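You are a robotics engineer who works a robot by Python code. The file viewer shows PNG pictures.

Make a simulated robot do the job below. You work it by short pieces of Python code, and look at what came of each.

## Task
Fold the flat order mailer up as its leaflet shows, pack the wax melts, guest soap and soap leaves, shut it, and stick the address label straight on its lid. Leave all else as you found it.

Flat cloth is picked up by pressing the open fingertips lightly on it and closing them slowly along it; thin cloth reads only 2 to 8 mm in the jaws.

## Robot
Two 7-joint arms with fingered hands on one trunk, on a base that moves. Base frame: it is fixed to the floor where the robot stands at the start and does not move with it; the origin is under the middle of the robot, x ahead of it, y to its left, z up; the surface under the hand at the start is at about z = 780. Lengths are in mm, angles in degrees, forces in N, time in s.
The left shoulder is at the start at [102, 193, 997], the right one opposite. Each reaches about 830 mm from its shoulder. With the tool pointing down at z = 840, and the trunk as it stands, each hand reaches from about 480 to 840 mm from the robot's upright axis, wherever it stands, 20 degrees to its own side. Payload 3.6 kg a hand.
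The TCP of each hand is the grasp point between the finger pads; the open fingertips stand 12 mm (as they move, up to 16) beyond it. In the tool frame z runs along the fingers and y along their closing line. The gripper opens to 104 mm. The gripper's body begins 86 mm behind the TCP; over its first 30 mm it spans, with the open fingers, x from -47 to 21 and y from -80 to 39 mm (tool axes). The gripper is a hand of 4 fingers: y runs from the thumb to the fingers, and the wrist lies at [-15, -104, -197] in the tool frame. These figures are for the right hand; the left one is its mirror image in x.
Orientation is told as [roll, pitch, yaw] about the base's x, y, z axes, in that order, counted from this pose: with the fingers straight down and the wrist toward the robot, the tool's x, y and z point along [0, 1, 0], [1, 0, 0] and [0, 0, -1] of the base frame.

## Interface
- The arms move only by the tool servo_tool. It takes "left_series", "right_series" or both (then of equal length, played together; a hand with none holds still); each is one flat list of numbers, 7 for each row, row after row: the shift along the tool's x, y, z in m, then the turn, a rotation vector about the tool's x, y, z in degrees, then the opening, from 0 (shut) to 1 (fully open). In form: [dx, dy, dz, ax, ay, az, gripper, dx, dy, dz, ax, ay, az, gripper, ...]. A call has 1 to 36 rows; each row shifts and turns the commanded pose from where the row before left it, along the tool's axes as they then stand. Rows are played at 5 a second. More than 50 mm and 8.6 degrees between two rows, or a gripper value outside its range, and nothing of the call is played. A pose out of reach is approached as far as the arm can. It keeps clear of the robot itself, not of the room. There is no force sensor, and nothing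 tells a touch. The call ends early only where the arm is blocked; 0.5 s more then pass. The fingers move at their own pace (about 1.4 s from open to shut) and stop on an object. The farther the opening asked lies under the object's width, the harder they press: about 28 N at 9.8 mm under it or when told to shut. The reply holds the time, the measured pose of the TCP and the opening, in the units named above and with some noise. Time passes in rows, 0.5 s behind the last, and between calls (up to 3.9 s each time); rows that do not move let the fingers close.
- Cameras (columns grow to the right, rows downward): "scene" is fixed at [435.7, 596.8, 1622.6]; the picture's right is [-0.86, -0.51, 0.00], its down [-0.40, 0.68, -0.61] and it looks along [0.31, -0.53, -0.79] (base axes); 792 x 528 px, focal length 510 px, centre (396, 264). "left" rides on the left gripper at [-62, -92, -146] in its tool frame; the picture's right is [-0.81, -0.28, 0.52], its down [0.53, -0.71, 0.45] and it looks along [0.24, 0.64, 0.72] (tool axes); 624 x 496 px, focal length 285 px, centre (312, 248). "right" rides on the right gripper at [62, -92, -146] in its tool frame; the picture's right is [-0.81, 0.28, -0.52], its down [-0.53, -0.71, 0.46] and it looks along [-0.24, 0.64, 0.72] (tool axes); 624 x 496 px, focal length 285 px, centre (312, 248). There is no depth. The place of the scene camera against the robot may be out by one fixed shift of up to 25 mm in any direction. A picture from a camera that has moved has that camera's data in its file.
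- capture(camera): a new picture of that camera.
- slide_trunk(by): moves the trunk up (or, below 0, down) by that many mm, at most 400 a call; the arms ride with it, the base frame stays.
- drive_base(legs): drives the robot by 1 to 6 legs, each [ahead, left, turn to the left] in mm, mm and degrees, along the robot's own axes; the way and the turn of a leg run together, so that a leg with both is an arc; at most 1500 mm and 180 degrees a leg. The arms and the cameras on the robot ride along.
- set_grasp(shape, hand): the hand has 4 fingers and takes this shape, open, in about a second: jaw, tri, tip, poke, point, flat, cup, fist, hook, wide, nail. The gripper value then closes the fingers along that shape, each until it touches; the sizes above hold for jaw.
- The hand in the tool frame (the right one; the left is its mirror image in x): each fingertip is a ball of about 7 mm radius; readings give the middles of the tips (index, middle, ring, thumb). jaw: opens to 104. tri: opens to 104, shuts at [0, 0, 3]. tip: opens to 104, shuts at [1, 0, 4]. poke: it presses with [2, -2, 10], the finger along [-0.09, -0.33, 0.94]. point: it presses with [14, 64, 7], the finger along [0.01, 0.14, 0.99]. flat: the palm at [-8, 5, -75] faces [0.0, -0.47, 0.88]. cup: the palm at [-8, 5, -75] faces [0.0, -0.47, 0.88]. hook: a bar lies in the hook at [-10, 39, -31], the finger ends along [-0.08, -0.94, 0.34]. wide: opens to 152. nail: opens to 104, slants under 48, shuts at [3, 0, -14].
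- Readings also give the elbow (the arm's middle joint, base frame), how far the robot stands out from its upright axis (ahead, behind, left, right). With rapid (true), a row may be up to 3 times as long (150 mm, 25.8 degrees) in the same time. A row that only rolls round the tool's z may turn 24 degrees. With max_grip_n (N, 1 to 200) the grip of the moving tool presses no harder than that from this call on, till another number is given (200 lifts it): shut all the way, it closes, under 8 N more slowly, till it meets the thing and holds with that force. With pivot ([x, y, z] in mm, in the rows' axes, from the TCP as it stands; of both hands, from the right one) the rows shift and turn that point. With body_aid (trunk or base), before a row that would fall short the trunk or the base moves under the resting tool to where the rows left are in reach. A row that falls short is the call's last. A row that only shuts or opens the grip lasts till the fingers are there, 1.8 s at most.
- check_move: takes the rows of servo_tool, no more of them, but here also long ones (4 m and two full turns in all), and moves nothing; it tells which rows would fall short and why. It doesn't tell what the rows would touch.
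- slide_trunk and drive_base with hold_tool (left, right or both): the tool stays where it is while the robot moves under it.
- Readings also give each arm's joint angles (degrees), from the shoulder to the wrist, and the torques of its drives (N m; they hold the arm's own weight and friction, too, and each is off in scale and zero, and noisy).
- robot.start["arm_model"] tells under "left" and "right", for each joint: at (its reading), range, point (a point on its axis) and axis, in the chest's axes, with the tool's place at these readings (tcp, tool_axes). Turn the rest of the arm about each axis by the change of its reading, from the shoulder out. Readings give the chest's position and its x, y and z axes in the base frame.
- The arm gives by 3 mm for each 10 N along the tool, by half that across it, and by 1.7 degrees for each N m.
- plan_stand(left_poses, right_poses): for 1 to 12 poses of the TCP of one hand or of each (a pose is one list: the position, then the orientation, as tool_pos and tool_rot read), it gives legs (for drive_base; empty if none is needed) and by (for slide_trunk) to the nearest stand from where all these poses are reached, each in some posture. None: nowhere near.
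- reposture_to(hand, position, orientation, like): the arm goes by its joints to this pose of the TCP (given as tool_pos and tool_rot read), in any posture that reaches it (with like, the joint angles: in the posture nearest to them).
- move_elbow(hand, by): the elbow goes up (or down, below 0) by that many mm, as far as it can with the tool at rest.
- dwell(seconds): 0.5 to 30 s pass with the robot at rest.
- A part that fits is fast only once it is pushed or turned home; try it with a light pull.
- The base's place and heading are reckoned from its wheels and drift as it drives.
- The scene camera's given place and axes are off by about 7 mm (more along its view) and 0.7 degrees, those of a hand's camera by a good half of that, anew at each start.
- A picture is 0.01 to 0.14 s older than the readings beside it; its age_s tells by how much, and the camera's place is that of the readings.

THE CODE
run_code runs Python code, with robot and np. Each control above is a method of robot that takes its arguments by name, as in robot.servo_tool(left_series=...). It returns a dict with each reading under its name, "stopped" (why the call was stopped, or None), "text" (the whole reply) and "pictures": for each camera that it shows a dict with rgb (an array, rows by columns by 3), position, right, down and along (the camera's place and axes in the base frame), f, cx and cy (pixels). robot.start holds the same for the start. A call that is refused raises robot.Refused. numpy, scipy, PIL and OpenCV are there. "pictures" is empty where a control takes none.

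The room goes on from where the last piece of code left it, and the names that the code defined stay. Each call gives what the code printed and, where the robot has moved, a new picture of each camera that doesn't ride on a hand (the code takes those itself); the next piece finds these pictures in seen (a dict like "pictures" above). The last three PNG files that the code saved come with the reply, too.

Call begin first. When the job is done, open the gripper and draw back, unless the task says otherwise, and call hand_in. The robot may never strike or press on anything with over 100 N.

Request:
begin()

```text
The code runs in /workdir/runs/start0.
time_s: 0.0
left_tool_pos: [524.3, 234.7, 1027.2]
left_tool_rot: [-0.2, 0.0, 0.1]
left_gripper_width: 103.8
left_shape: jaw
left_fingertips: [[-6.0, 58.2, 2.6], [11.1, 58.7, 4.1], [28.3, 59.9, 0.0], [-0.3, -58.6, 1.8]]
left_joint angles: [125.9, 49.6, -39.6, 109.3, 71.5, -114.1, 44.7]
left_joint torques: [10.53, 0.57, 7.51, -0.45, -0.27, 0.36, 0.04]
left_elbow: [318.5, 418.7, 1012.1]
right_tool_pos: [503.4, -275.0, 980.0]
right_tool_rot: [0.0, 0.0, 0.0]
right_gripper_width: 103.4
right_shape: jaw
right_fingertips: [[6.0, 58.4, 3.0], [-10.8, 58.7, 4.8], [-28.6, 59.3, -0.4], [0.2, -59.0, 2.2]]
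right_joint angles: [111.5, 58.8, -30.1, 117.6, -108.1, 110.0, -138.2]
right_joint torques: [10.67, 4.29, 6.93, 0.41, -0.65, -0.64, -0.09]
right_elbow: [278.4, -449.4, 972.7]
trunk travel left (down, up): [-225.0, 311.0]
robot x, y, heading: [0.5, -2.6, 0.1]
stands out: [600.0, 294.0, 497.0, 531.0]
chest position: [84.6, 1.0, 1009.3]
chest axes: [[0.7872, 0.0, -0.6166], [0.0, 1.0, 0.0], [0.6166, 0.0, 0.7872]]
at 0 s; pictures: scene
```

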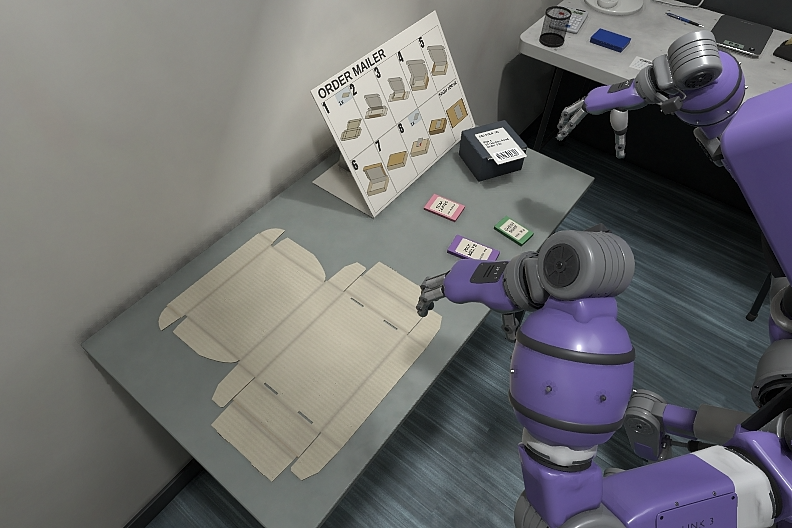

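```python
from PIL import Image
import json
print(robot.start.keys())
print(robot.start['arm_model'])
for c in ['left','right','scene']:
    r=robot.capture(camera=c)
    p=r['pictures'][c]
    print({k:v for k,v in p.items() if k!='rgb'})
    Image.fromarray(p['rgb']).save(f'{c}.png')
im=Image.open('scene.png').crop((290,0,560,270)).resize((1080,1080),Image.LANCZOS); im.save('scene.png')
```

```text
dict_keys(['stopped', 'text', 'time_s', 'left_tool_pos', 'left_tool_rot', 'left_gripper_width', 'left_shape', 'left_fingertips', 'left_joint angles', 'left_joint torques', 'left_elbow', 'right_tool_pos', 'right_tool_rot', 'right_gripper_width', 'right_shape', 'right_fingertips', 'right_joint angles', 'right_joint torques', 'right_elbow', 'trunk travel left (down, up)', 'robot x, y, heading', 'stands out', 'chest position', 'chest axes', 'pictures', 'arm_model'])
{'left': {'at': [125.89, 49.64, -39.62, 109.27, 71.46, -114.15, 44.73], 'range': [[-66.0, 170.0], [-23.0, 147.0], [-147.0, 147.0], [2.0, 144.0], [-164.0, 164.0], [-115.0, 115.0], [-172.0, 172.0]], 'point': [[20.0, 124.6, 0.0], [20.0, 192.6, 0.0], [69.1, 263.9, 35.5], [182.0, 418.3, 145.0], [174.9, 376.2, 231.7], [130.3, 250.6, 375.2], [183.4, 250.6, 361.0]], 'axis': [[0.0, -1.0, 0.0], [-0.5862, 0.0, 0.8101], [-0.5246, -0.762, -0.3796], [0.8494, -0.4989, -0.1725], [0.2279, 0.6412, -0.7327], [-0.1814, -0.7114, -0.679], [-0.9661, 0.0001, 0.258]], 'slides': [False, False, False, False, False, False, False], 'tcp': [334.1, 235.6, 284.2], 'tool_axes': [[-0.0002, 1.0, -0.0014], [0.7875, 0.001, 0.6163], [0.6163, -0.001, -0.7875]]}, 'right': {'at': [111.45, 58.81, -30.09, 117.56, -108.11, 109.98, -138.25], 'range': [[-66.0, 170.0], [-23.0, 147.0], [-147.0, 147.0], [2.0, 144.0], [-164.0, 164.0], [-115.0, 115.0], [-172.0, 172.0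]], 'point': [[20.0, -124.6, 0.0], [20.0, -192.6, 0.0], [65.1, -272.7, 17.7], [172.8, -452.0, 87.1], [172.6, -412.9, 175.6], [143.3, -290.3, 325.5], [196.4, -290.3, 311.3]], 'axis': [[0.0, -1.0, 0.0], [0.3658, 0.0, -0.9307], [0.482, -0.8555, 0.1894], [-0.8723, -0.4481, 0.1958], [-0.1497, 0.6259, 0.7654], [-0.1714, 0.746, -0.6435], [0.9663, -0.0001, -0.2575]], 'slides': [False, False, False, False, False, False, False], 'tcp': [347.1, -275.3, 234.6], 'tool_axes': [[0.0001, 1.0, -0.0001], [0.7871, 0.0, 0.6168], [0.6168, -0.0001, -0.7871]]}}
{'position': array([ 432.4,  173.5, 1174.5]), 'right': array([-0.2743, -0.8113, -0.5163]), 'down': array([-0.7137,  0.5316, -0.4561]), 'along': array([ 0.6445,  0.2434, -0.7249]), 'f': 285.0, 'cx': 312.0, 'cy': 248.0, 'age_s': 0.105}
{'position': array([ 412.7, -212.8, 1127.5]), 'right': array([ 0.2747, -0.8109,  0.5167]), 'down': array([-0.7142, -0.5318, -0.455 ]), 'along': array([ 0.6439, -0.244 , -0.7252]), 'f': 285.0, 'cx': 312.0, 'cy': 248.0, 'age_s': 0.129}
{'position': array([ 435.7,  596.8, 1622.6]), 'right': array([-0.8588, -0.5123,  0.    ]), 'down': array([-0.4044,  0.678 , -0.6138]), 'along': array([ 0.3145, -0.5272, -0.7894]), 'f': 510.1, 'cx': 396.0, 'cy': 264.0, 'age_s': 0.13}
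at 0 s; pictures: left.png, right.png, scene.png
```

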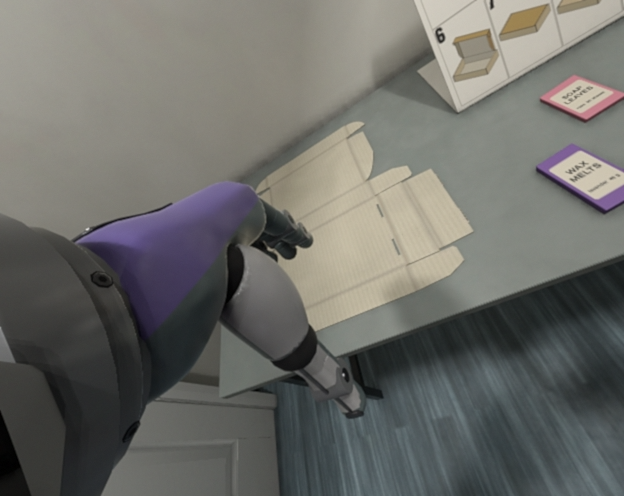

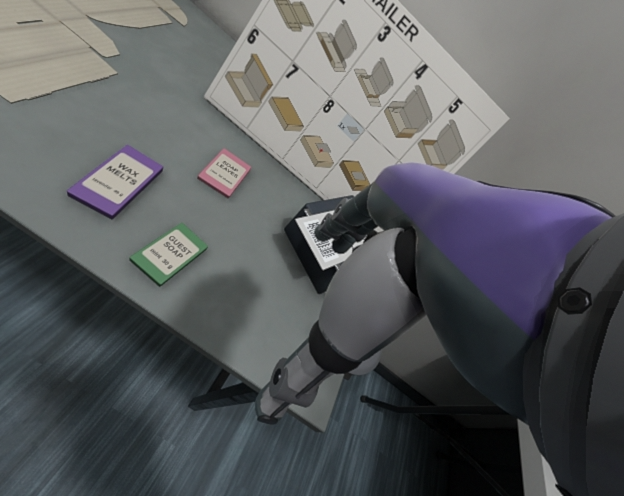

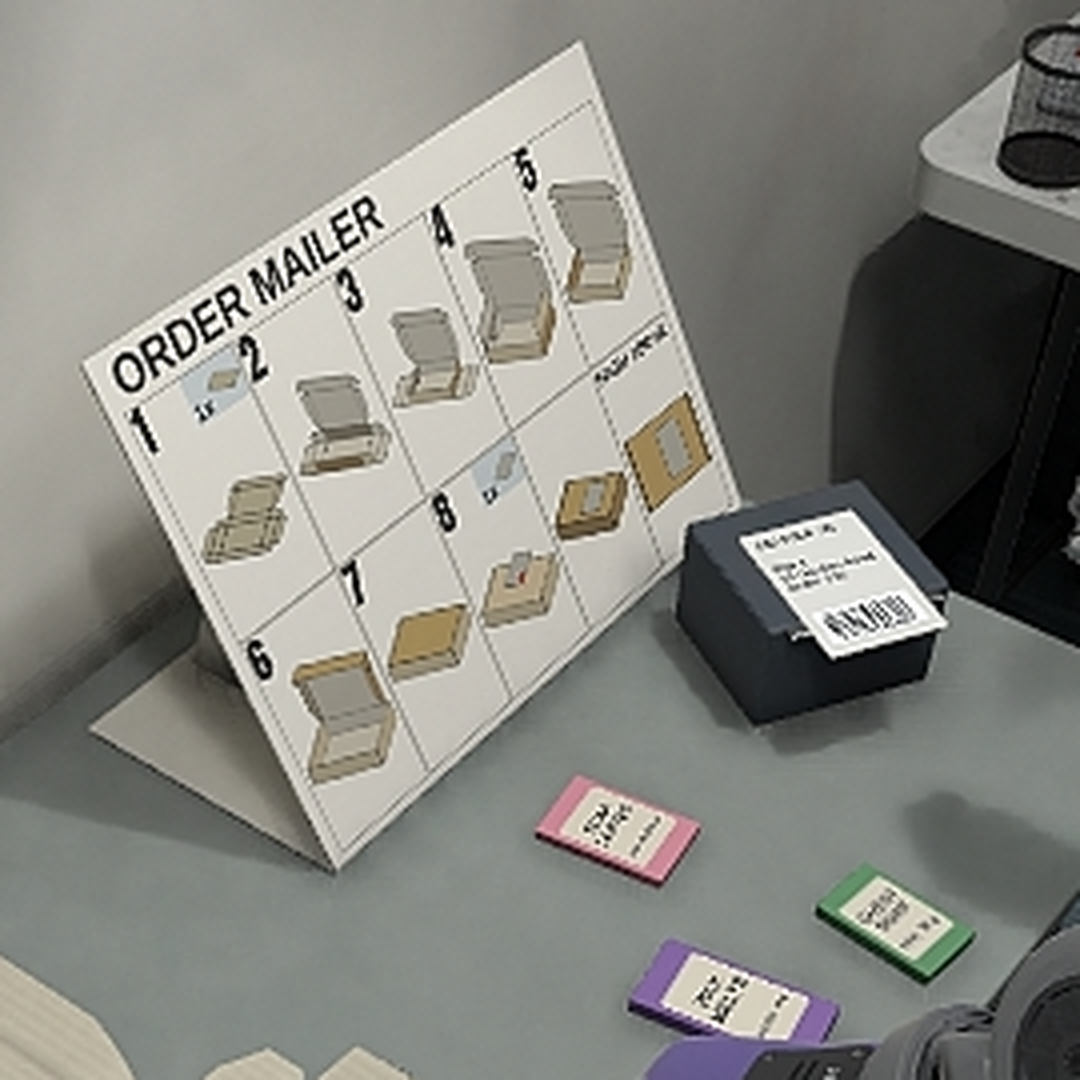

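```python
import numpy as np, cv2
from scipy.spatial.transform import Rotation as Rot
np.set_printoptions(precision=1,suppress=True,linewidth=160)
R0=np.array([[0,1,0],[1,0,0],[0,0,-1.]]).T
def rpy2R(r): return Rot.from_euler('xyz',r,degrees=True).as_matrix()@R0
def R2rpy(R): return Rot.from_matrix(R@R0.T).as_euler('xyz',degrees=True)
def ray(p,u,v):
    d=np.array(p['along'])+np.array(p['right'])*(u-p['cx'])/p['f']+np.array(p['down'])*(v-p['cy'])/p['f']
    return np.array(p['position'],float),d/np.linalg.norm(d)
def hit(p,u,v,z=780):
    o,d=ray(p,u,v); return o+d*(z-o[2])/d[2]
def proj(p,X):
    X=np.asarray(X,float)-np.array(p['position']); z=X@np.array(p['along'])
    return np.stack([p['cx']+p['f']*(X@np.array(p['right']))/z,p['cy']+p['f']*(X@np.array(p['down']))/z],-1)
def tri(obs):
    A=np.zeros((3,3));b=np.zeros(3)
    for p,u,v in obs:
        o,d=ray(p,u,v);M=np.eye(3)-np.outer(d,d);A+=M;b+=M@o
    X=np.linalg.solve(A,b)
    return X,[np.round(proj(p,X)-[u,v],1).tolist() for p,u,v in obs]
def cap(c):
    r=robot.capture(camera=c); return r['pictures'][c]
def ortho(p,x0,x1,y0,y1,z=780,s=2,grid=50,name=None):
    # image: up = +x, left = +y
    H=int((x1-x0)*s);W=int((y1-y0)*s)
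    xs=x1-(np.arange(H)+.5)/s; ys=y1-(np.arange(W)+.5)/s
    X=np.stack([np.repeat(xs[:,None],W,1),np.repeat(ys[None],H,0),np.full((H,W),z)],-1)
    uv=proj(p,X).astype(np.float32)
    im=cv2.remap(np.ascontiguousarray(p['rgb']),uv[...,0]-.5,uv[...,1]-.5,cv2.INTER_CUBIC)
    if grid:
        ov=im.copy()
        for x in range(int(np.ceil(x0/grid)*grid),int(x1),grid):
            r=int((x1-x)*s);cv2.line(ov,(0,r),(W,r),(255,255,0),1);cv2.putText(im,str(x),(2,r-2),0,.4,(255,0,0),1);cv2.putText(ov,str(x),(2,r-2),0,.4,(255,0,0),1)
        for y in range(int(np.ceil(y0/grid)*grid),int(y1),grid):
            c=int((y1-y)*s);cv2.line(ov,(c,0),(c,H),(255,255,0),1);cv2.putText(im,str(y),(c+2,12),0,.4,(255,0,0),1);cv2.putText(ov,str(y),(c+2,12),0,.4,(255,0,0),1)
        im=cv2.addWeighted(im,.7,ov,.3,0)
    if name: Image.fromarray(im).save(name)
    return im
def show(p,name,box=None,k=2):
    im=Image.fromarray(p['rgb'])
    if box: im=im.crop(box)
    im.resize((int(im.width*k),int(im.height*k)),Image.LANCZOS).save(name)
S0=cap('scene');L0=cap('left');Rr0=cap('right')
ortho(S0,400,1100,-450,600,s=1.3,name='o.png');
print(tri([(S0,374,218),(L0,457,112),(Rr0,205,97)]))
print(tri([(S0,379,262),(L0,432,168)]))
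print(tri([(S0,455,235),(L0,565,144),(Rr0,129,146)]))
print(robot.start['text'])
```

```text
(array([871.3, -43.5, 786.1]), [[1.3, 2.5], [-2.3, -4.1], [0.3, 2.0]])
(array([807.4,  43.3, 763.1]), [[0.3, 2.9], [0.6, -3.7]])
(array([670.1, -57.1, 823.4]), [[6.0, 5.8], [-7.2, -3.1], [9.0, -3.0]])
time_s: 0.0
left_tool_pos: [524.3, 234.7, 1027.2]
left_tool_rot: [-0.2, 0.0, 0.1]
left_gripper_width: 103.8
left_shape: jaw
left_fingertips: [[-6.0, 58.2, 2.6], [11.1, 58.7, 4.1], [28.3, 59.9, 0.0], [-0.3, -58.6, 1.8]]
left_joint angles: [125.9, 49.6, -39.6, 109.3, 71.5, -114.1, 44.7]
left_joint torques: [10.53, 0.57, 7.51, -0.45, -0.27, 0.36, 0.04]
left_elbow: [318.5, 418.7, 1012.1]
right_tool_pos: [503.4, -275.0, 980.0]
right_tool_rot: [0.0, 0.0, 0.0]
right_gripper_width: 103.4
right_shape: jaw
right_fingertips: [[6.0, 58.4, 3.0], [-10.8, 58.7, 4.8], [-28.6, 59.3, -0.4], [0.2, -59.0, 2.2]]
right_joint angles: [111.5, 58.8, -30.1, 117.6, -108.1, 110.0, -138.2]
right_joint torques: [10.67, 4.29, 6.93, 0.41, -0.65, -0.64, -0.09]
right_elbow: [278.4, -449.4, 972.7]
trunk travel left (down, up): [-225.0, 311.0]
robot x, y, heading: [0.5, -2.6, 0.1]
stands out: [600.0, 294.0, 497.0, 531.0]
chest position: [84.6, 1.0, 1009.3]
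chest axes: [[0.7872, 0.0, -0.6166], [0.0, 1.0, 0.0], [0.6166, 0.0, 0.7872]]
at 0 s; pictures: o.png
```

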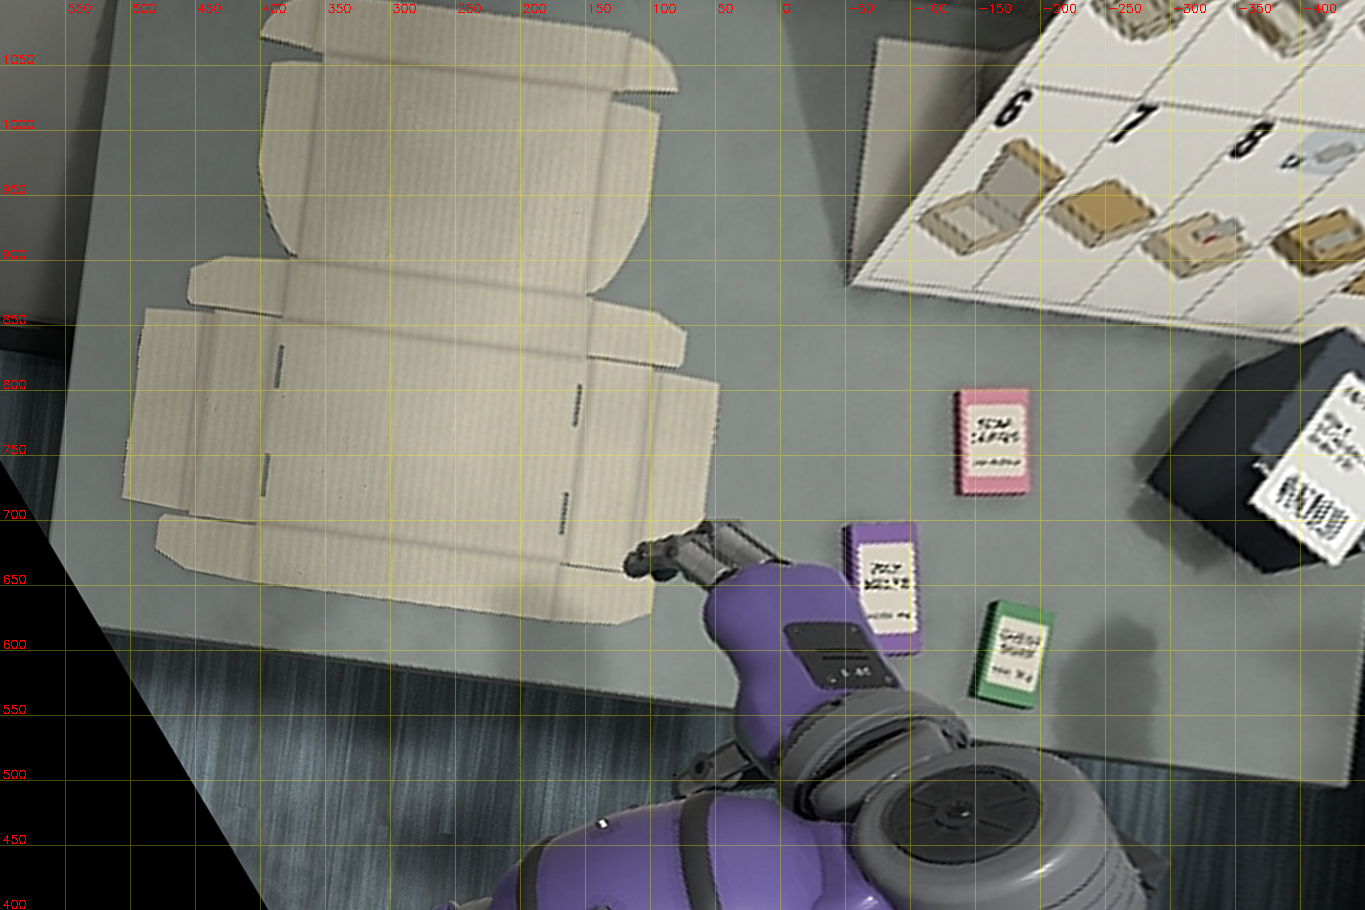

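```python
print(tri([(S0,436,10),(Rr0,510,118)]))
ST={'r':robot.start}
CMD={}
def sync(h=None,r=None):
    r=r or ST['r']
    for k in ([h] if h else ['left','right']):
        g=CMD[k][2] if k in CMD else 1.0
        CMD[k]=[np.array(r[k+'_tool_pos'],float),rpy2R(r[k+'_tool_rot']),g]
sync()
def meas(h):
    r=ST['r'];return np.array(r[h+'_tool_pos'],float),rpy2R(r[h+'_tool_rot'])
def asR(R):
    R=np.asarray(R,float)
    return rpy2R(R) if R.shape==(3,) else R
def mkrows(p0,Ra,poses):
    rows=[]
    for p,R,g in poses:
        d=Ra.T@(p-p0)/1000; a=Rot.from_matrix(Ra.T@R).as_rotvec(degrees=True)
        rows.append([*d,*a,float(np.clip(g,0,1))]);p0,Ra=p,R
    return rows
def interp(p0,Ra,g0,p,R,g,step=40,astep=7,n=None):
    a=Rot.from_matrix(Ra.T@R).as_rotvec()
    if n is None: n=max(1,int(np.ceil(max(np.linalg.norm(p-p0)/step,np.degrees(np.linalg.norm(a))/astep))))
    return [(p0+(p-p0)*i/n,Ra@Rot.from_rotvec(a*i/n).as_matrix(),g0+(g-g0)*i/n) for i in range(1,n+1)]
def rep(r,hs=('left','right')):
    for h in hs:
        p,R=np.array(r[h+'_tool_pos']),rpy2R(r[h+'_tool_rot'])
        print(h,'pos',p,'rot',np.array(r[h+'_tool_rot']),'w',r[h+'_gripper_width'],'err',p-CMD[h][0],'aerr',Rot.from_matrix(R@CMD[h][1].T).as_rotvec(degrees=True),'q',np.array(r[h+'_joint angles']))
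    if r['stopped']: print('STOPPED',r['stopped'])
def play(P,quiet=False,**kw):
    # P: {hand: list of (p,R,g)}
    n=max(len(v) for v in P.values())
    P={h:list(v)+[v[-1]]*(n-len(v)) for h,v in P.items()}
    for i in range(0,n,36):
        a={}
        for h,v in P.items():
            a[h+'_series']=[float(x) for row in mkrows(CMD[h][0],CMD[h][1],v[i:i+36]) for x in row]
        r=robot.servo_tool(**a,**kw);ST['r']=r
        for h,v in P.items():
            p,R,g=v[i:i+36][-1];CMD[h]=[np.array(p,float),R,g]
        if r['stopped']:
            rep(r,P.keys());print(r['text'][:400])
            for h in P: sync(h)
            return r
    if not quiet: rep(r,P.keys())
    return r
def path(h,wps,step=40,astep=7):
    p0,Ra,g0=CMD[h];out=[]
    for w in wps:
        p=p0 if w[0] is None else np.array(w[0],float)
        R=Ra if len(w)<2 or w[1] is None else asR(w[1])
        g=g0 if len(w)<3 or w[2] is None else w[2]
        out+=interp(p0,Ra,g0,p,R,g,w[3] if len(w)>3 else step,astep);p0,Ra,g0=p,R,g
    return out
def go(h,p=None,R=None,g=None,step=40,astep=7,**kw):
    return play({h:path(h,[(p,R,g)],step,astep)},**kw)
def chk(h,wps):
    p0,Ra,g0=CMD[h]
    poses=[(np.array(w[0],float),asR(w[1]),g0) for w in wps]
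    r=robot.check_move(**{h+'_series':[float(x) for row in mkrows(p0,Ra,poses) for x in row]})
    print(r['text'])
chk('right',[([640,-200,1060],[0,-20,0])])
```

```text
(array([ 969.3, -482. , 1049.1]), [[0.5, -1.3], [-2.0, 0.4]])
every row is in reach
right fingertips at the last pose, as now bent (base frame): [[696.0, -194.0, 1077.0], [697.0, -211.0, 1077.0], [696.0, -228.0, 1081.0], [586.0, -200.0, 1038.0]]
at 0 s; pictures: scene
```

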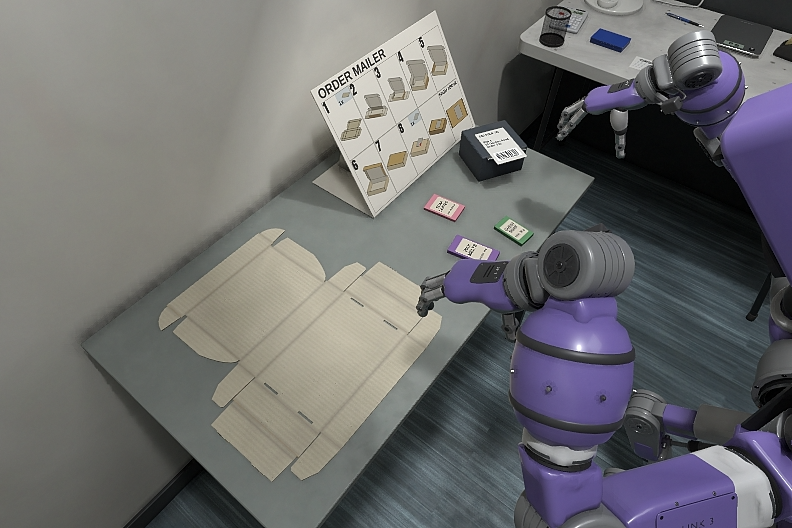

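```python
go('right',[640,-270,970],[0,-5,0],0.0)
go('right',[770,-290,940],[0,-12,0],0.0)
A=cap('right');show(A,'a.png')
```

```text
right pos [ 640.2 -270.   970. ] rot [ 0.1 -4.7  0.1] w 53.0 err [0.2 0.  0. ] aerr [0.1 0.3 0.1] q [ 120.2   49.   -47.3   92.7 -119.8   92.3 -148.9]
right pos [ 770.2 -289.3  936.9] rot [ -0.2 -11.9   0.2] w 11.5 err [ 0.2  0.7 -3.1] aerr [-0.2  0.1  0.2] q [ 122.    35.6  -51.2   60.2 -127.4   69.9 -164.2]
at 3 s; pictures: scene, a.png
```

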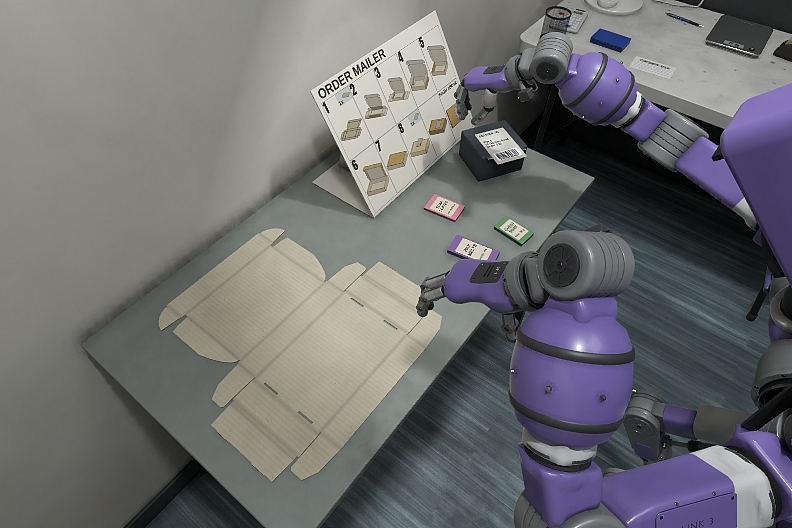

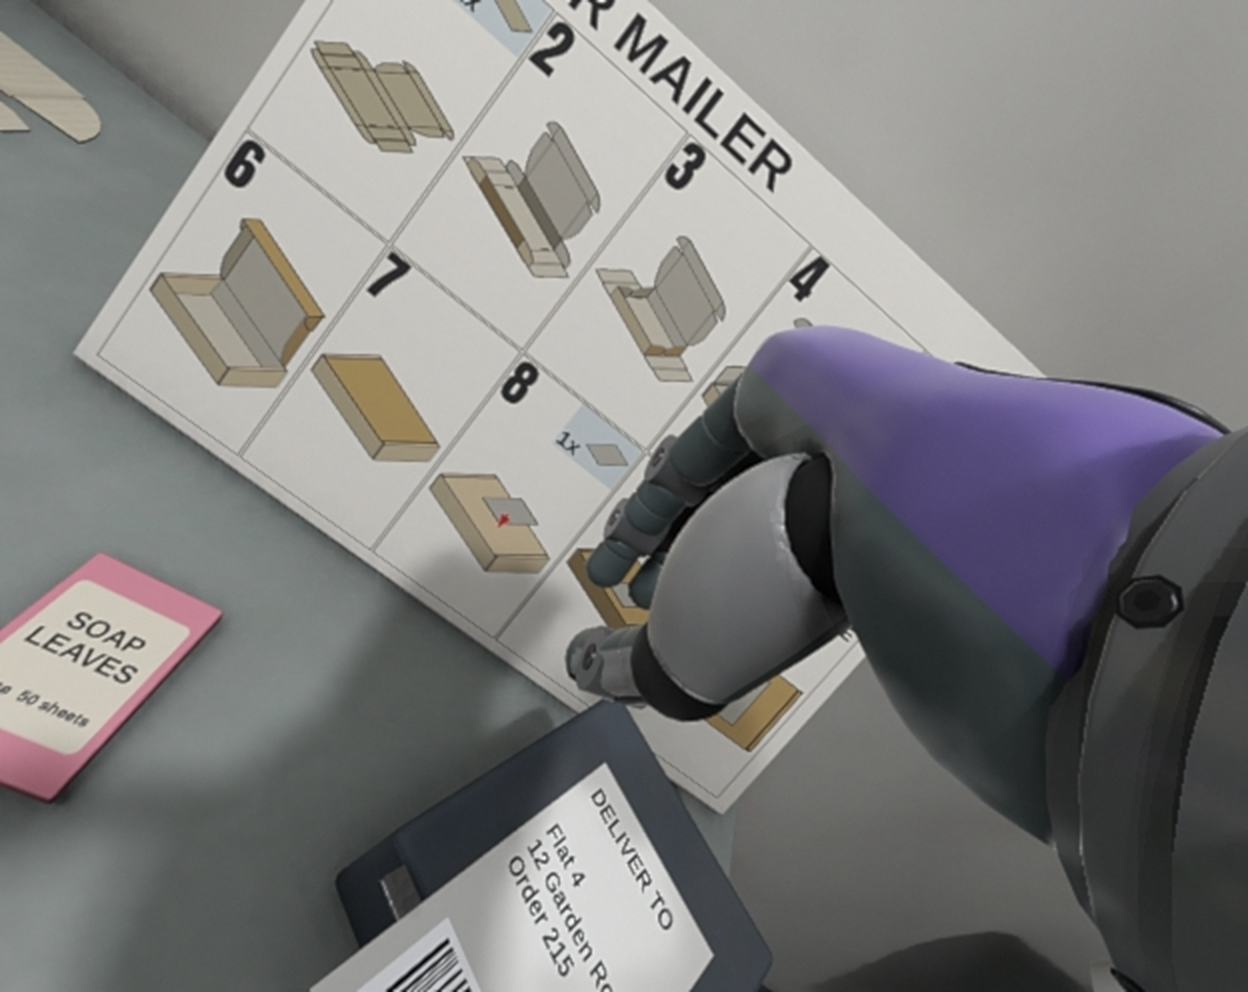

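```python
BL,_=tri([(A,37,176),(Rr0,205,97)]);print(BL,_)
go('right',[730,-440,990],[0,-15,0],0.0)
B=cap('right');show(B,'b.png')
```

```text
[859.3 -45.9 798.9] [[0.6, 1.1], [-0.2, -0.7]]
right pos [ 739.8 -400.9  977.5] rot [ -0.1 -14.3   0.1] w 0.2 err [  9.8  39.1 -12.5] aerr [-0.1  0.7  0.1] q [ 145.7   50.9  -94.1   56.8  -91.8   53.5 -172.8]
at 4 s; pictures: scene, b.png
```

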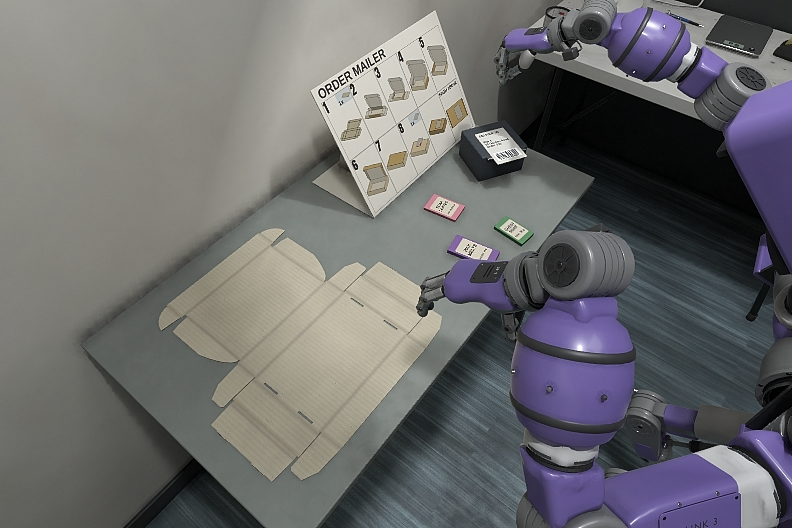

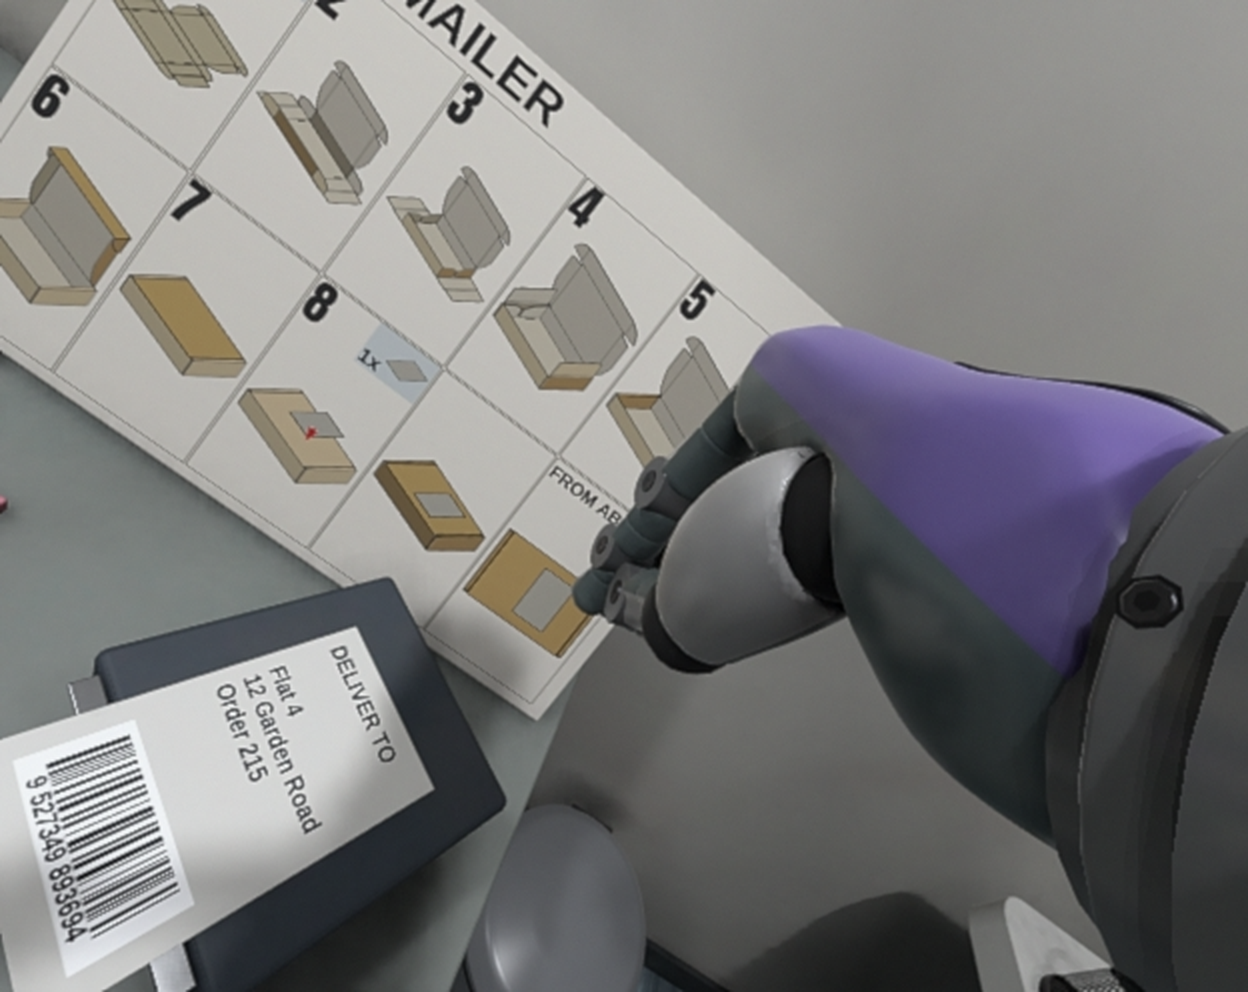

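```python
print(ST['r']['text'])
r=robot.dwell(seconds=0.5);ST['r']=r;rep(r)
```

```text
time_s: 4.5
left_tool_pos: [524.5, 234.7, 1026.7]
left_tool_rot: [-0.1, 0.1, 0.1]
left_gripper_width: 103.8
left_shape: jaw
left_fingertips: [[-6.0, 58.2, 2.6], [11.1, 58.7, 4.1], [28.3, 59.9, 0.0], [-0.3, -58.6, 1.8]]
left_joint angles: [124.4, 49.9, -39.5, 109.9, 71.0, -113.5, 44.8]
left_joint torques: [11.1, 0.56, 8.11, -0.79, -0.23, 0.32, 0.04]
left_elbow: [314.7, 419.5, 1015.2]
right_tool_pos: [739.8, -400.9, 977.5]
right_tool_rot: [-0.1, -14.3, 0.1]
right_gripper_width: 0.2
right_shape: jaw
right_fingertips: [[7.1, -0.1, 2.8], [-8.9, 2.5, 3.2], [-26.5, 3.4, 0.6], [0.0, 2.0, -1.0]]
right_joint angles: [145.7, 50.9, -94.1, 56.8, -91.8, 53.5, -172.8]
right_joint torques: [15.06, -2.99, 8.27, 0.89, -0.36, -0.82, -0.11]
right_elbow: [307.8, -417.5, 1069.0]
right hand out of reach, approached as far as the arm can: row 4 (row 4: joint 7 at its end (1 is at the shoulder); short by 9.0 mm and 0.0 degrees)
right joints allow a turn about the tool's z of: [80.0, 0.0]
trunk travel left (down, up): [-225.0, 311.0]
robot x, y, heading: [0.5, -2.6, 0.1]
stands out: [776.0, 294.0, 498.0, 497.0]
chest position: [85.0, -0.1, 1016.8]
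chest axes: [[0.7905, -0.0001, -0.6125], [0.0001, 1.0, 0.0], [0.6125, 0.0, 0.7905]]
left pos [ 524.2  234.7 1027.2] rot [-0.2  0.   0.1] w 103.8 err [-0.1  0.   0. ] aerr [0. 0. 0.] q [ 124.5   49.9  -39.5  109.8   71.  -113.5   44.8]
right pos [ 739.6 -400.7  977.9] rot [ -0.2 -14.3   0.1] w 0.2 err [  9.6  39.3 -12.1] aerr [-0.2  0.7  0. ] q [ 145.7   50.9  -94.    56.8  -91.9   53.6 -172.8]
at 5 s; pictures: scene
```

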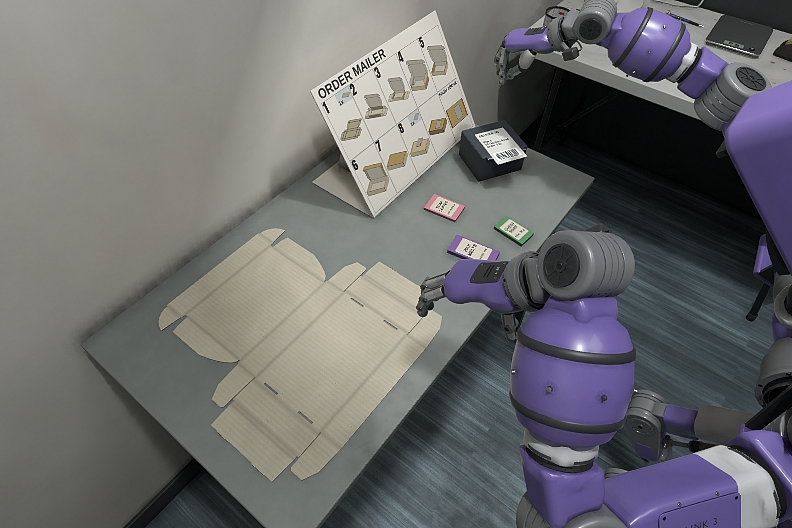

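```python
def play(P,quiet=False,**kw):
    n=max(len(v) for v in P.values())
    P={h:list(v)+[v[-1]]*(n-len(v)) for h,v in P.items()}
    for i in range(0,n,36):
        a={}
        for h,v in P.items():
            a[h+'_series']=[float(x) for row in mkrows(CMD[h][0],CMD[h][1],v[i:i+36]) for x in row]
        r=robot.servo_tool(**a,**kw);ST['r']=r
        for h,v in P.items():
            p,R,g=v[i:i+36][-1];CMD[h]=[np.array(p,float),R,g]
        bad=[l for l in r['text'].split('\n') if 'out of reach' in l or 'short' in l or 'block' in l]
        extra=[l for l in r['text'].split('\n') if not l.startswith(('time_s','left_','right_','trunk travel','robot x','stands out','chest '))]
        if extra: print('TXT',extra)
        if r['stopped'] or bad:
            rep(r,P.keys())
            for h in P: sync(h)
            raise RuntimeError('move ended early: %s %s'%(r['stopped'],bad))
    if not quiet: rep(r,P.keys())
    return r
def repost(h,p,rot,like=None):
    rot=np.asarray(rot,float)
    if rot.shape==(3,3): rot=R2rpy(rot)
    kw={} if like is None else {'like':[float(x) for x in like]}
    r=robot.reposture_to(hand=h,position=[float(x) for x in p],orientation=[float(x) for x in rot],**kw);ST['r']=r
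    CMD[h][0]=np.array(p,float);CMD[h][1]=rpy2R(rot);rep(r,[h])
    if np.linalg.norm(meas(h)[0]-p)>3: print(r['text']);sync(h)
    return r
sync('right')
go('right',[560,-300,1040],[0,-10,0])
repost('right',[540,-290,1050],[0,-10,0],like=[111,58,-30,110,72,-105,42])
```

```text
TXT ["right joints allow a turn about the tool's z of: [80.0, -20.0]"]
right pos [ 558.8 -301.  1038.7] rot [  0.3 -10.1  -0.5] w 0.2 err [-1.2 -1.  -1.3] aerr [ 0.3 -0.1 -0.4] q [ 151.1   68.3  -78.   107.4 -101.4   83.  -140.6]
right pos [ 540.  -289.8 1049.1] rot [ 0.  -9.9  0. ] w 0.2 err [ 0.   0.2 -0.9] aerr [0.  0.1 0. ] q [150.   68.4 -74.  110.5  79.3 -86.6  41.1]
at 12 s; pictures: scene
```

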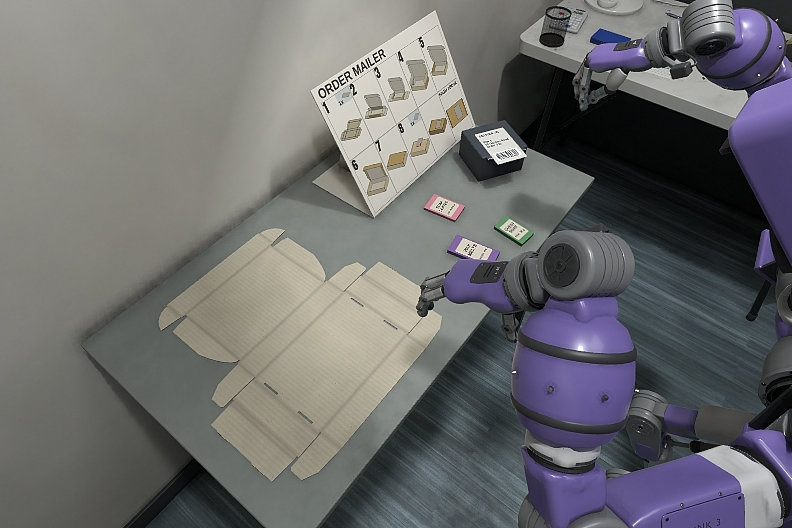

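```python
go('right',[780,-440,950],[0,-10,-15])
C=cap('right');show(C,'c.png')
```

```text
TXT ["right joints allow a turn about the tool's z of: [20.0, 0.0]"]
right pos [ 780.3 -440.   948.4] rot [  0.   -9.9 -15.1] w 0.2 err [ 0.3  0.  -1.6] aerr [ 0.   0.1 -0.1] q [138.   30.  -74.5  17.2  71.4 -57.7   1.6]
at 14 s; pictures: scene, c.png
```

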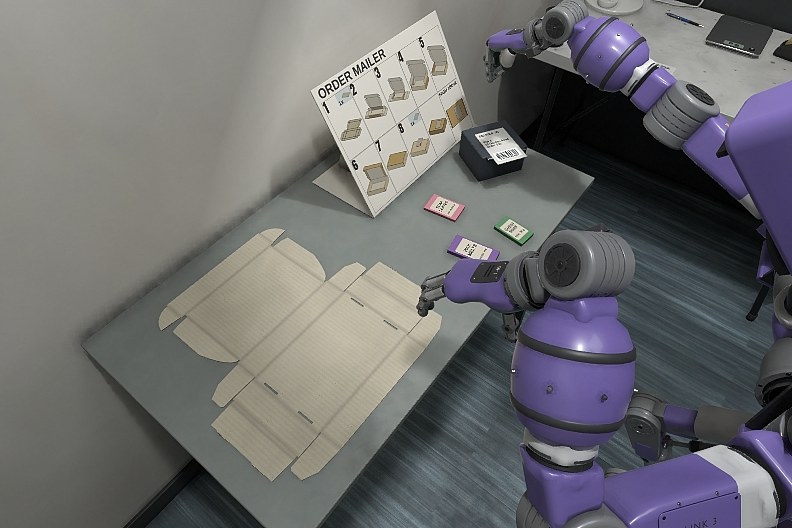

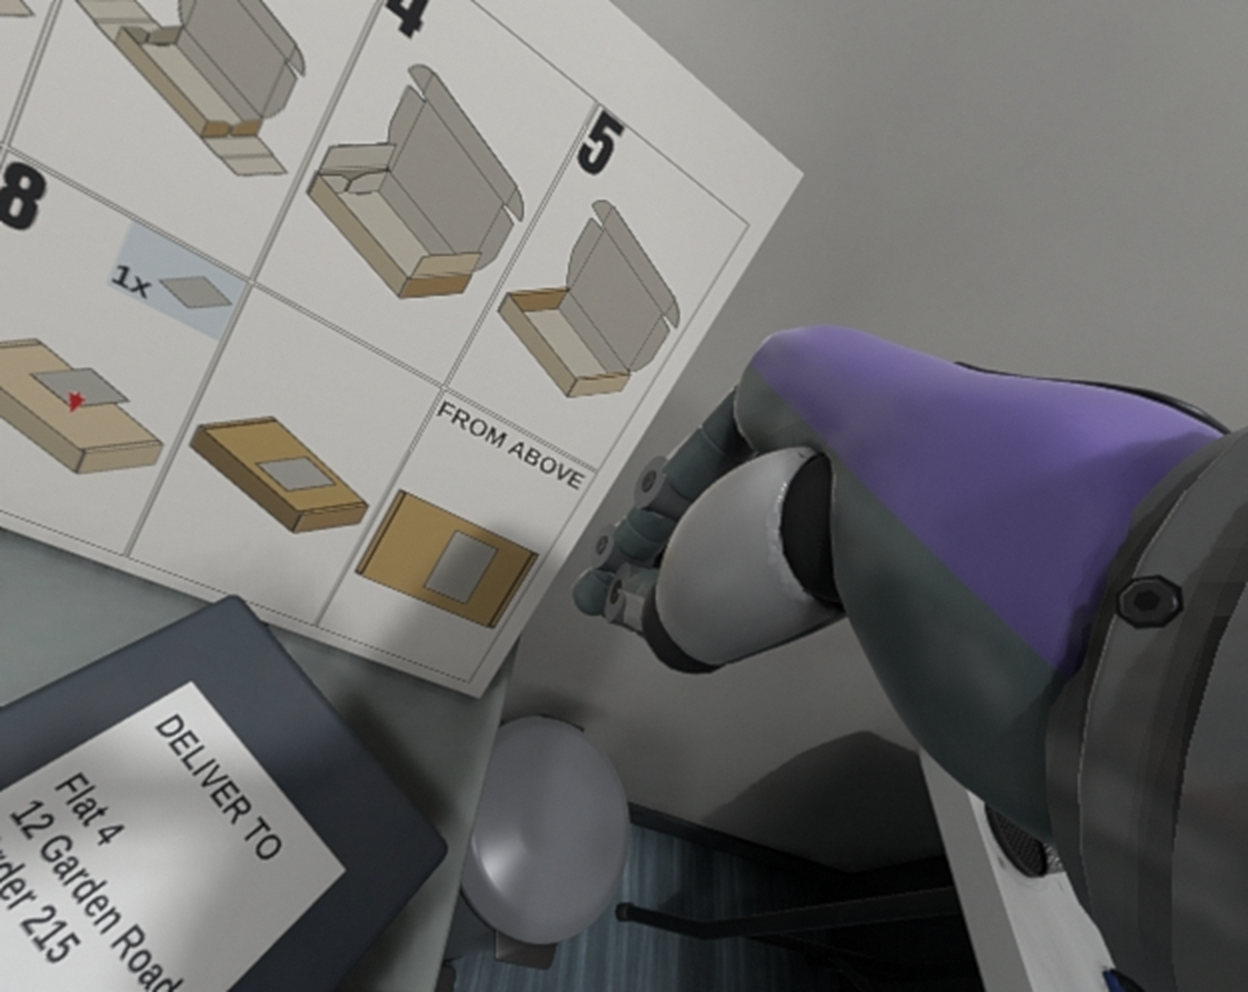

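```python
BR,e=tri([(A,724/2,812/2),(B,537/2,719/2),(C,480/2,697/2)]);print(BR,e)
TR,e=tri([(Rr0,510,118),(C,803/2,174/2)]);print(TR,e)
def rect(p,src,dst,size,name):
    H=cv2.getPerspectiveTransform(np.float32(src)/2-.5,np.float32(dst))
    im=cv2.warpPerspective(np.ascontiguousarray(p['rgb']),H,size,flags=cv2.INTER_CUBIC);Image.fromarray(im).save(name)
# cell grid: in C: (252,283) = col3 mid line, (597,468)= col5 mid, (748,224)= col5 top,(470,682)= col5 bottom,(129,555) col3 bottom
cw,ch=400,560
rect(C,[(129,555),(470,682),(597,468),(252,283)],[(cw,2*ch),(3*cw,2*ch),(3*cw,ch),(cw,ch)],(3*cw+30,2*ch+30),'c.png')
rect(A,[(97,355),(497,637),(646,451),(247,131)],[(0,2*ch),(3*cw,2*ch),(3*cw,ch),(0,ch)],(3*cw+30,2*ch+30),'a.png')
go('right',[600,-300,1030],[0,-10,0])
```

```text
[ 811.1 -455.8  789.8] [[-0.6, -0.6], [1.2, -1.1], [-0.5, 1.9]]
[ 944.8 -470.  1053.8] [[-1.3, -0.3], [2.3, 0.2]]
TXT ["right joints allow a turn about the tool's z of: [130.0, -100.0]"]
right pos [ 601.6 -299.3 1029.5] rot [ -0.4 -10.2   0. ] w 0.2 err [ 1.6  0.7 -0.5] aerr [-0.4 -0.2 -0.1] q [144.1  62.6 -73.6  99.4  74.3 -81.5  35.7]
at 16 s; pictures: scene, c.png, a.png
```

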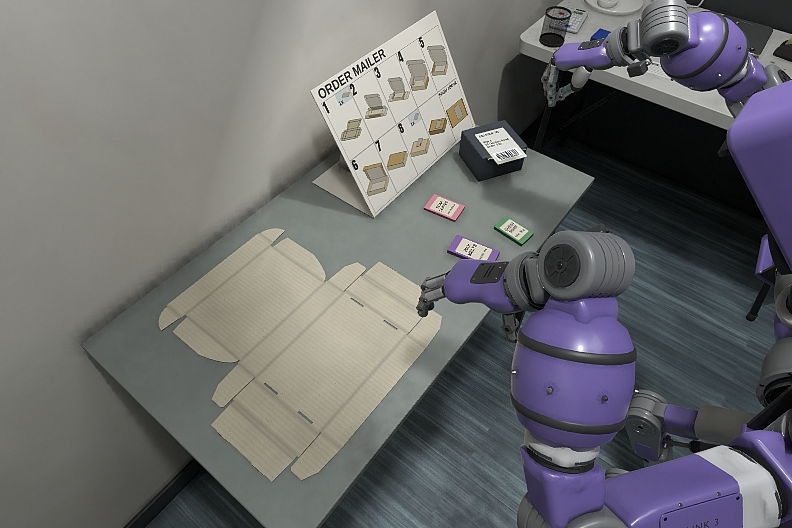

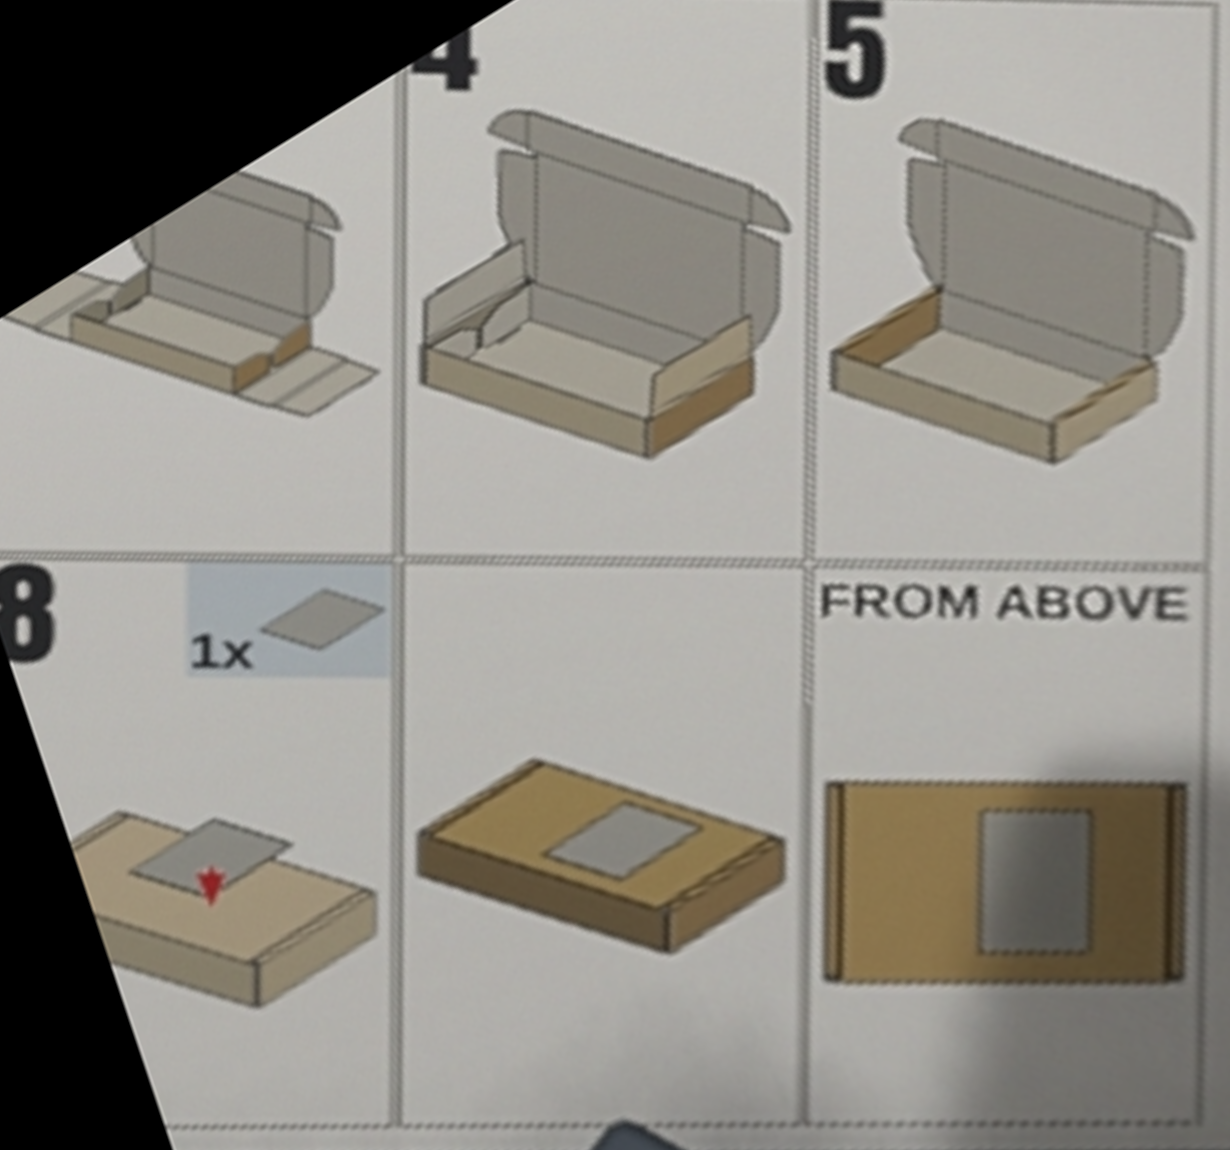

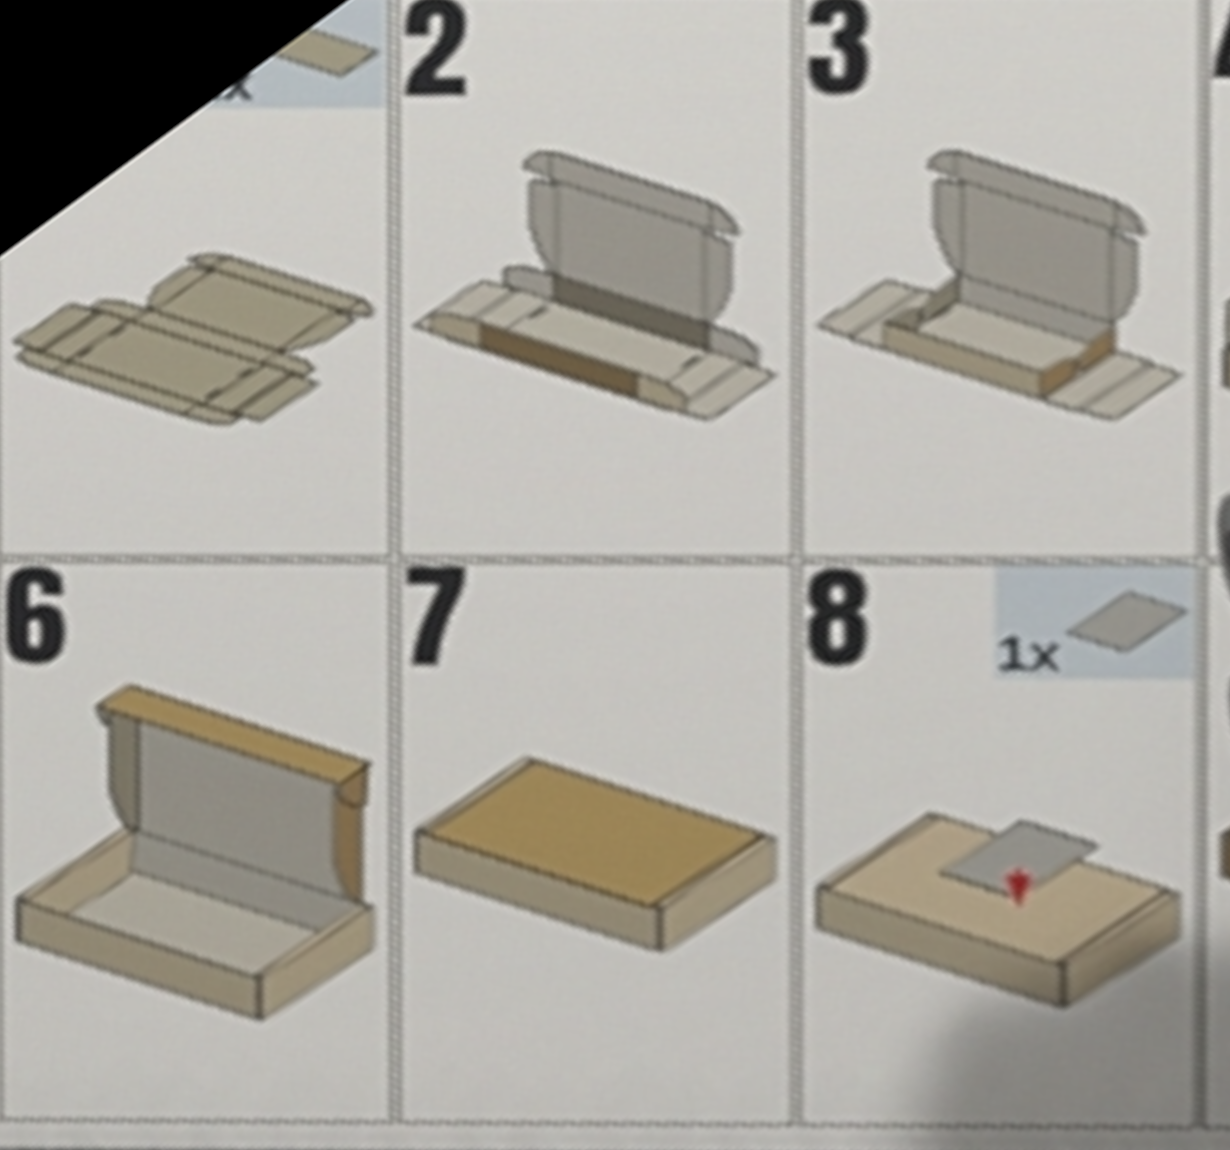

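```python
play({'left':path('left',[([520,240,1030],[0,-10,0],0.0)]),'right':path('right',[([520,-240,1030],[0,-10,0],0.0)])})
def drive(legs,**kw):
    r=robot.drive_base(legs=legs,**kw);ST['r']=r;sync();print(r['robot x, y, heading'],r['stopped']);rep(r);return r
drive([[0,355,0],[115,0,-7]])
print(ST['r']['text'])
L1=cap('left');R1=cap('right');show(L1,'a.png');show(R1,'b.png')
```

```text
TXT ["left joints allow a turn about the tool's z of: [150.0, -60.0]", "right joints allow a turn about the tool's z of: [60.0, -150.0]"]
left pos [ 520.1  240.3 1030.2] rot [  0.1 -10.2   0.1] w 77.3 err [0.1 0.3 0.2] aerr [ 0.1 -0.2  0.1] q [ 124.3   58.   -41.7  119.6   69.5 -103.7   48.3]
right pos [ 519.1 -241.2 1027.9] rot [  0.  -10.2   0.1] w 0.2 err [-0.9 -1.2 -2.1] aerr [ 0.  -0.2  0.1] q [145.3  65.6 -68.6 120.1  76.7 -90.8  52.1]
[113.2, 355.1, -5.9] None
left pos [ 655.8  539.4 1030.9] rot [  0.2 -10.1  -5.9] w 0.0 err [0. 0. 0.] aerr [0. 0. 0.] q [ 124.3   58.   -41.7  119.6   69.5 -103.7   48.3]
right pos [ 604.1   62.2 1029.3] rot [  0.  -10.   -6.1] w 0.2 err [0. 0. 0.] aerr [0. 0. 0.] q [145.2  65.5 -68.6 119.6  76.9 -90.8  51.8]
time_s: 22.0
left_tool_pos: [655.8, 539.4, 1030.9]
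left_tool_rot: [0.2, -10.1, -5.9]
left_gripper_width: 0.0
left_shape: jaw
left_fingertips: [[-7.4, 2.7, 3.8], [12.2, 0.1, 3.7], [27.9, 4.1, 0.2], [0.8, 0.2, 0.2]]
left_joint angles: [124.3, 58.0, -41.7, 119.6, 69.5, -103.7, 48.3]
left_joint torques: [9.44, 1.38, 7.82, -1.29, -0.37, 0.36, -0.02]
left_elbow: [438.9, 771.2, 1018.2]
right_tool_pos: [604.1, 62.2, 1029.3]
right_tool_rot: [0.0, -10.0, -6.1]
right_gripper_width: 0.2
right_shape: jaw
right_fingertips: [[7.1, -0.1, 2.8], [-8.9, 2.5, 3.2], [-26.5, 3.4, 0.6], [0.0, 2.0, -1.0]]
right_joint angles: [145.2, 65.5, -68.6, 119.6, 76.9, -90.8, 51.8]
right_joint torques: [9.59, -2.53, 7.5, -1.89, -0.86, 0.43, -0.1]
right_elbow: [306.2, -134.1, 1060.8]
trunk travel left (down, up): [-231.0, 305.0]
robot x, y, heading: [113.2, 355.1, -5.9]
stands out: [560.0, 294.0, 524.0, 537.0]
chest position: [197.4, 347.5, 1016.2]
chest axes: [[0.7858, -0.0844, -0.6127], [0.1068, 0.9943, 0.0], [0.6092, -0.0655, 0.7903]]
at 22 s; pictures: scene, a.png, b.png
```

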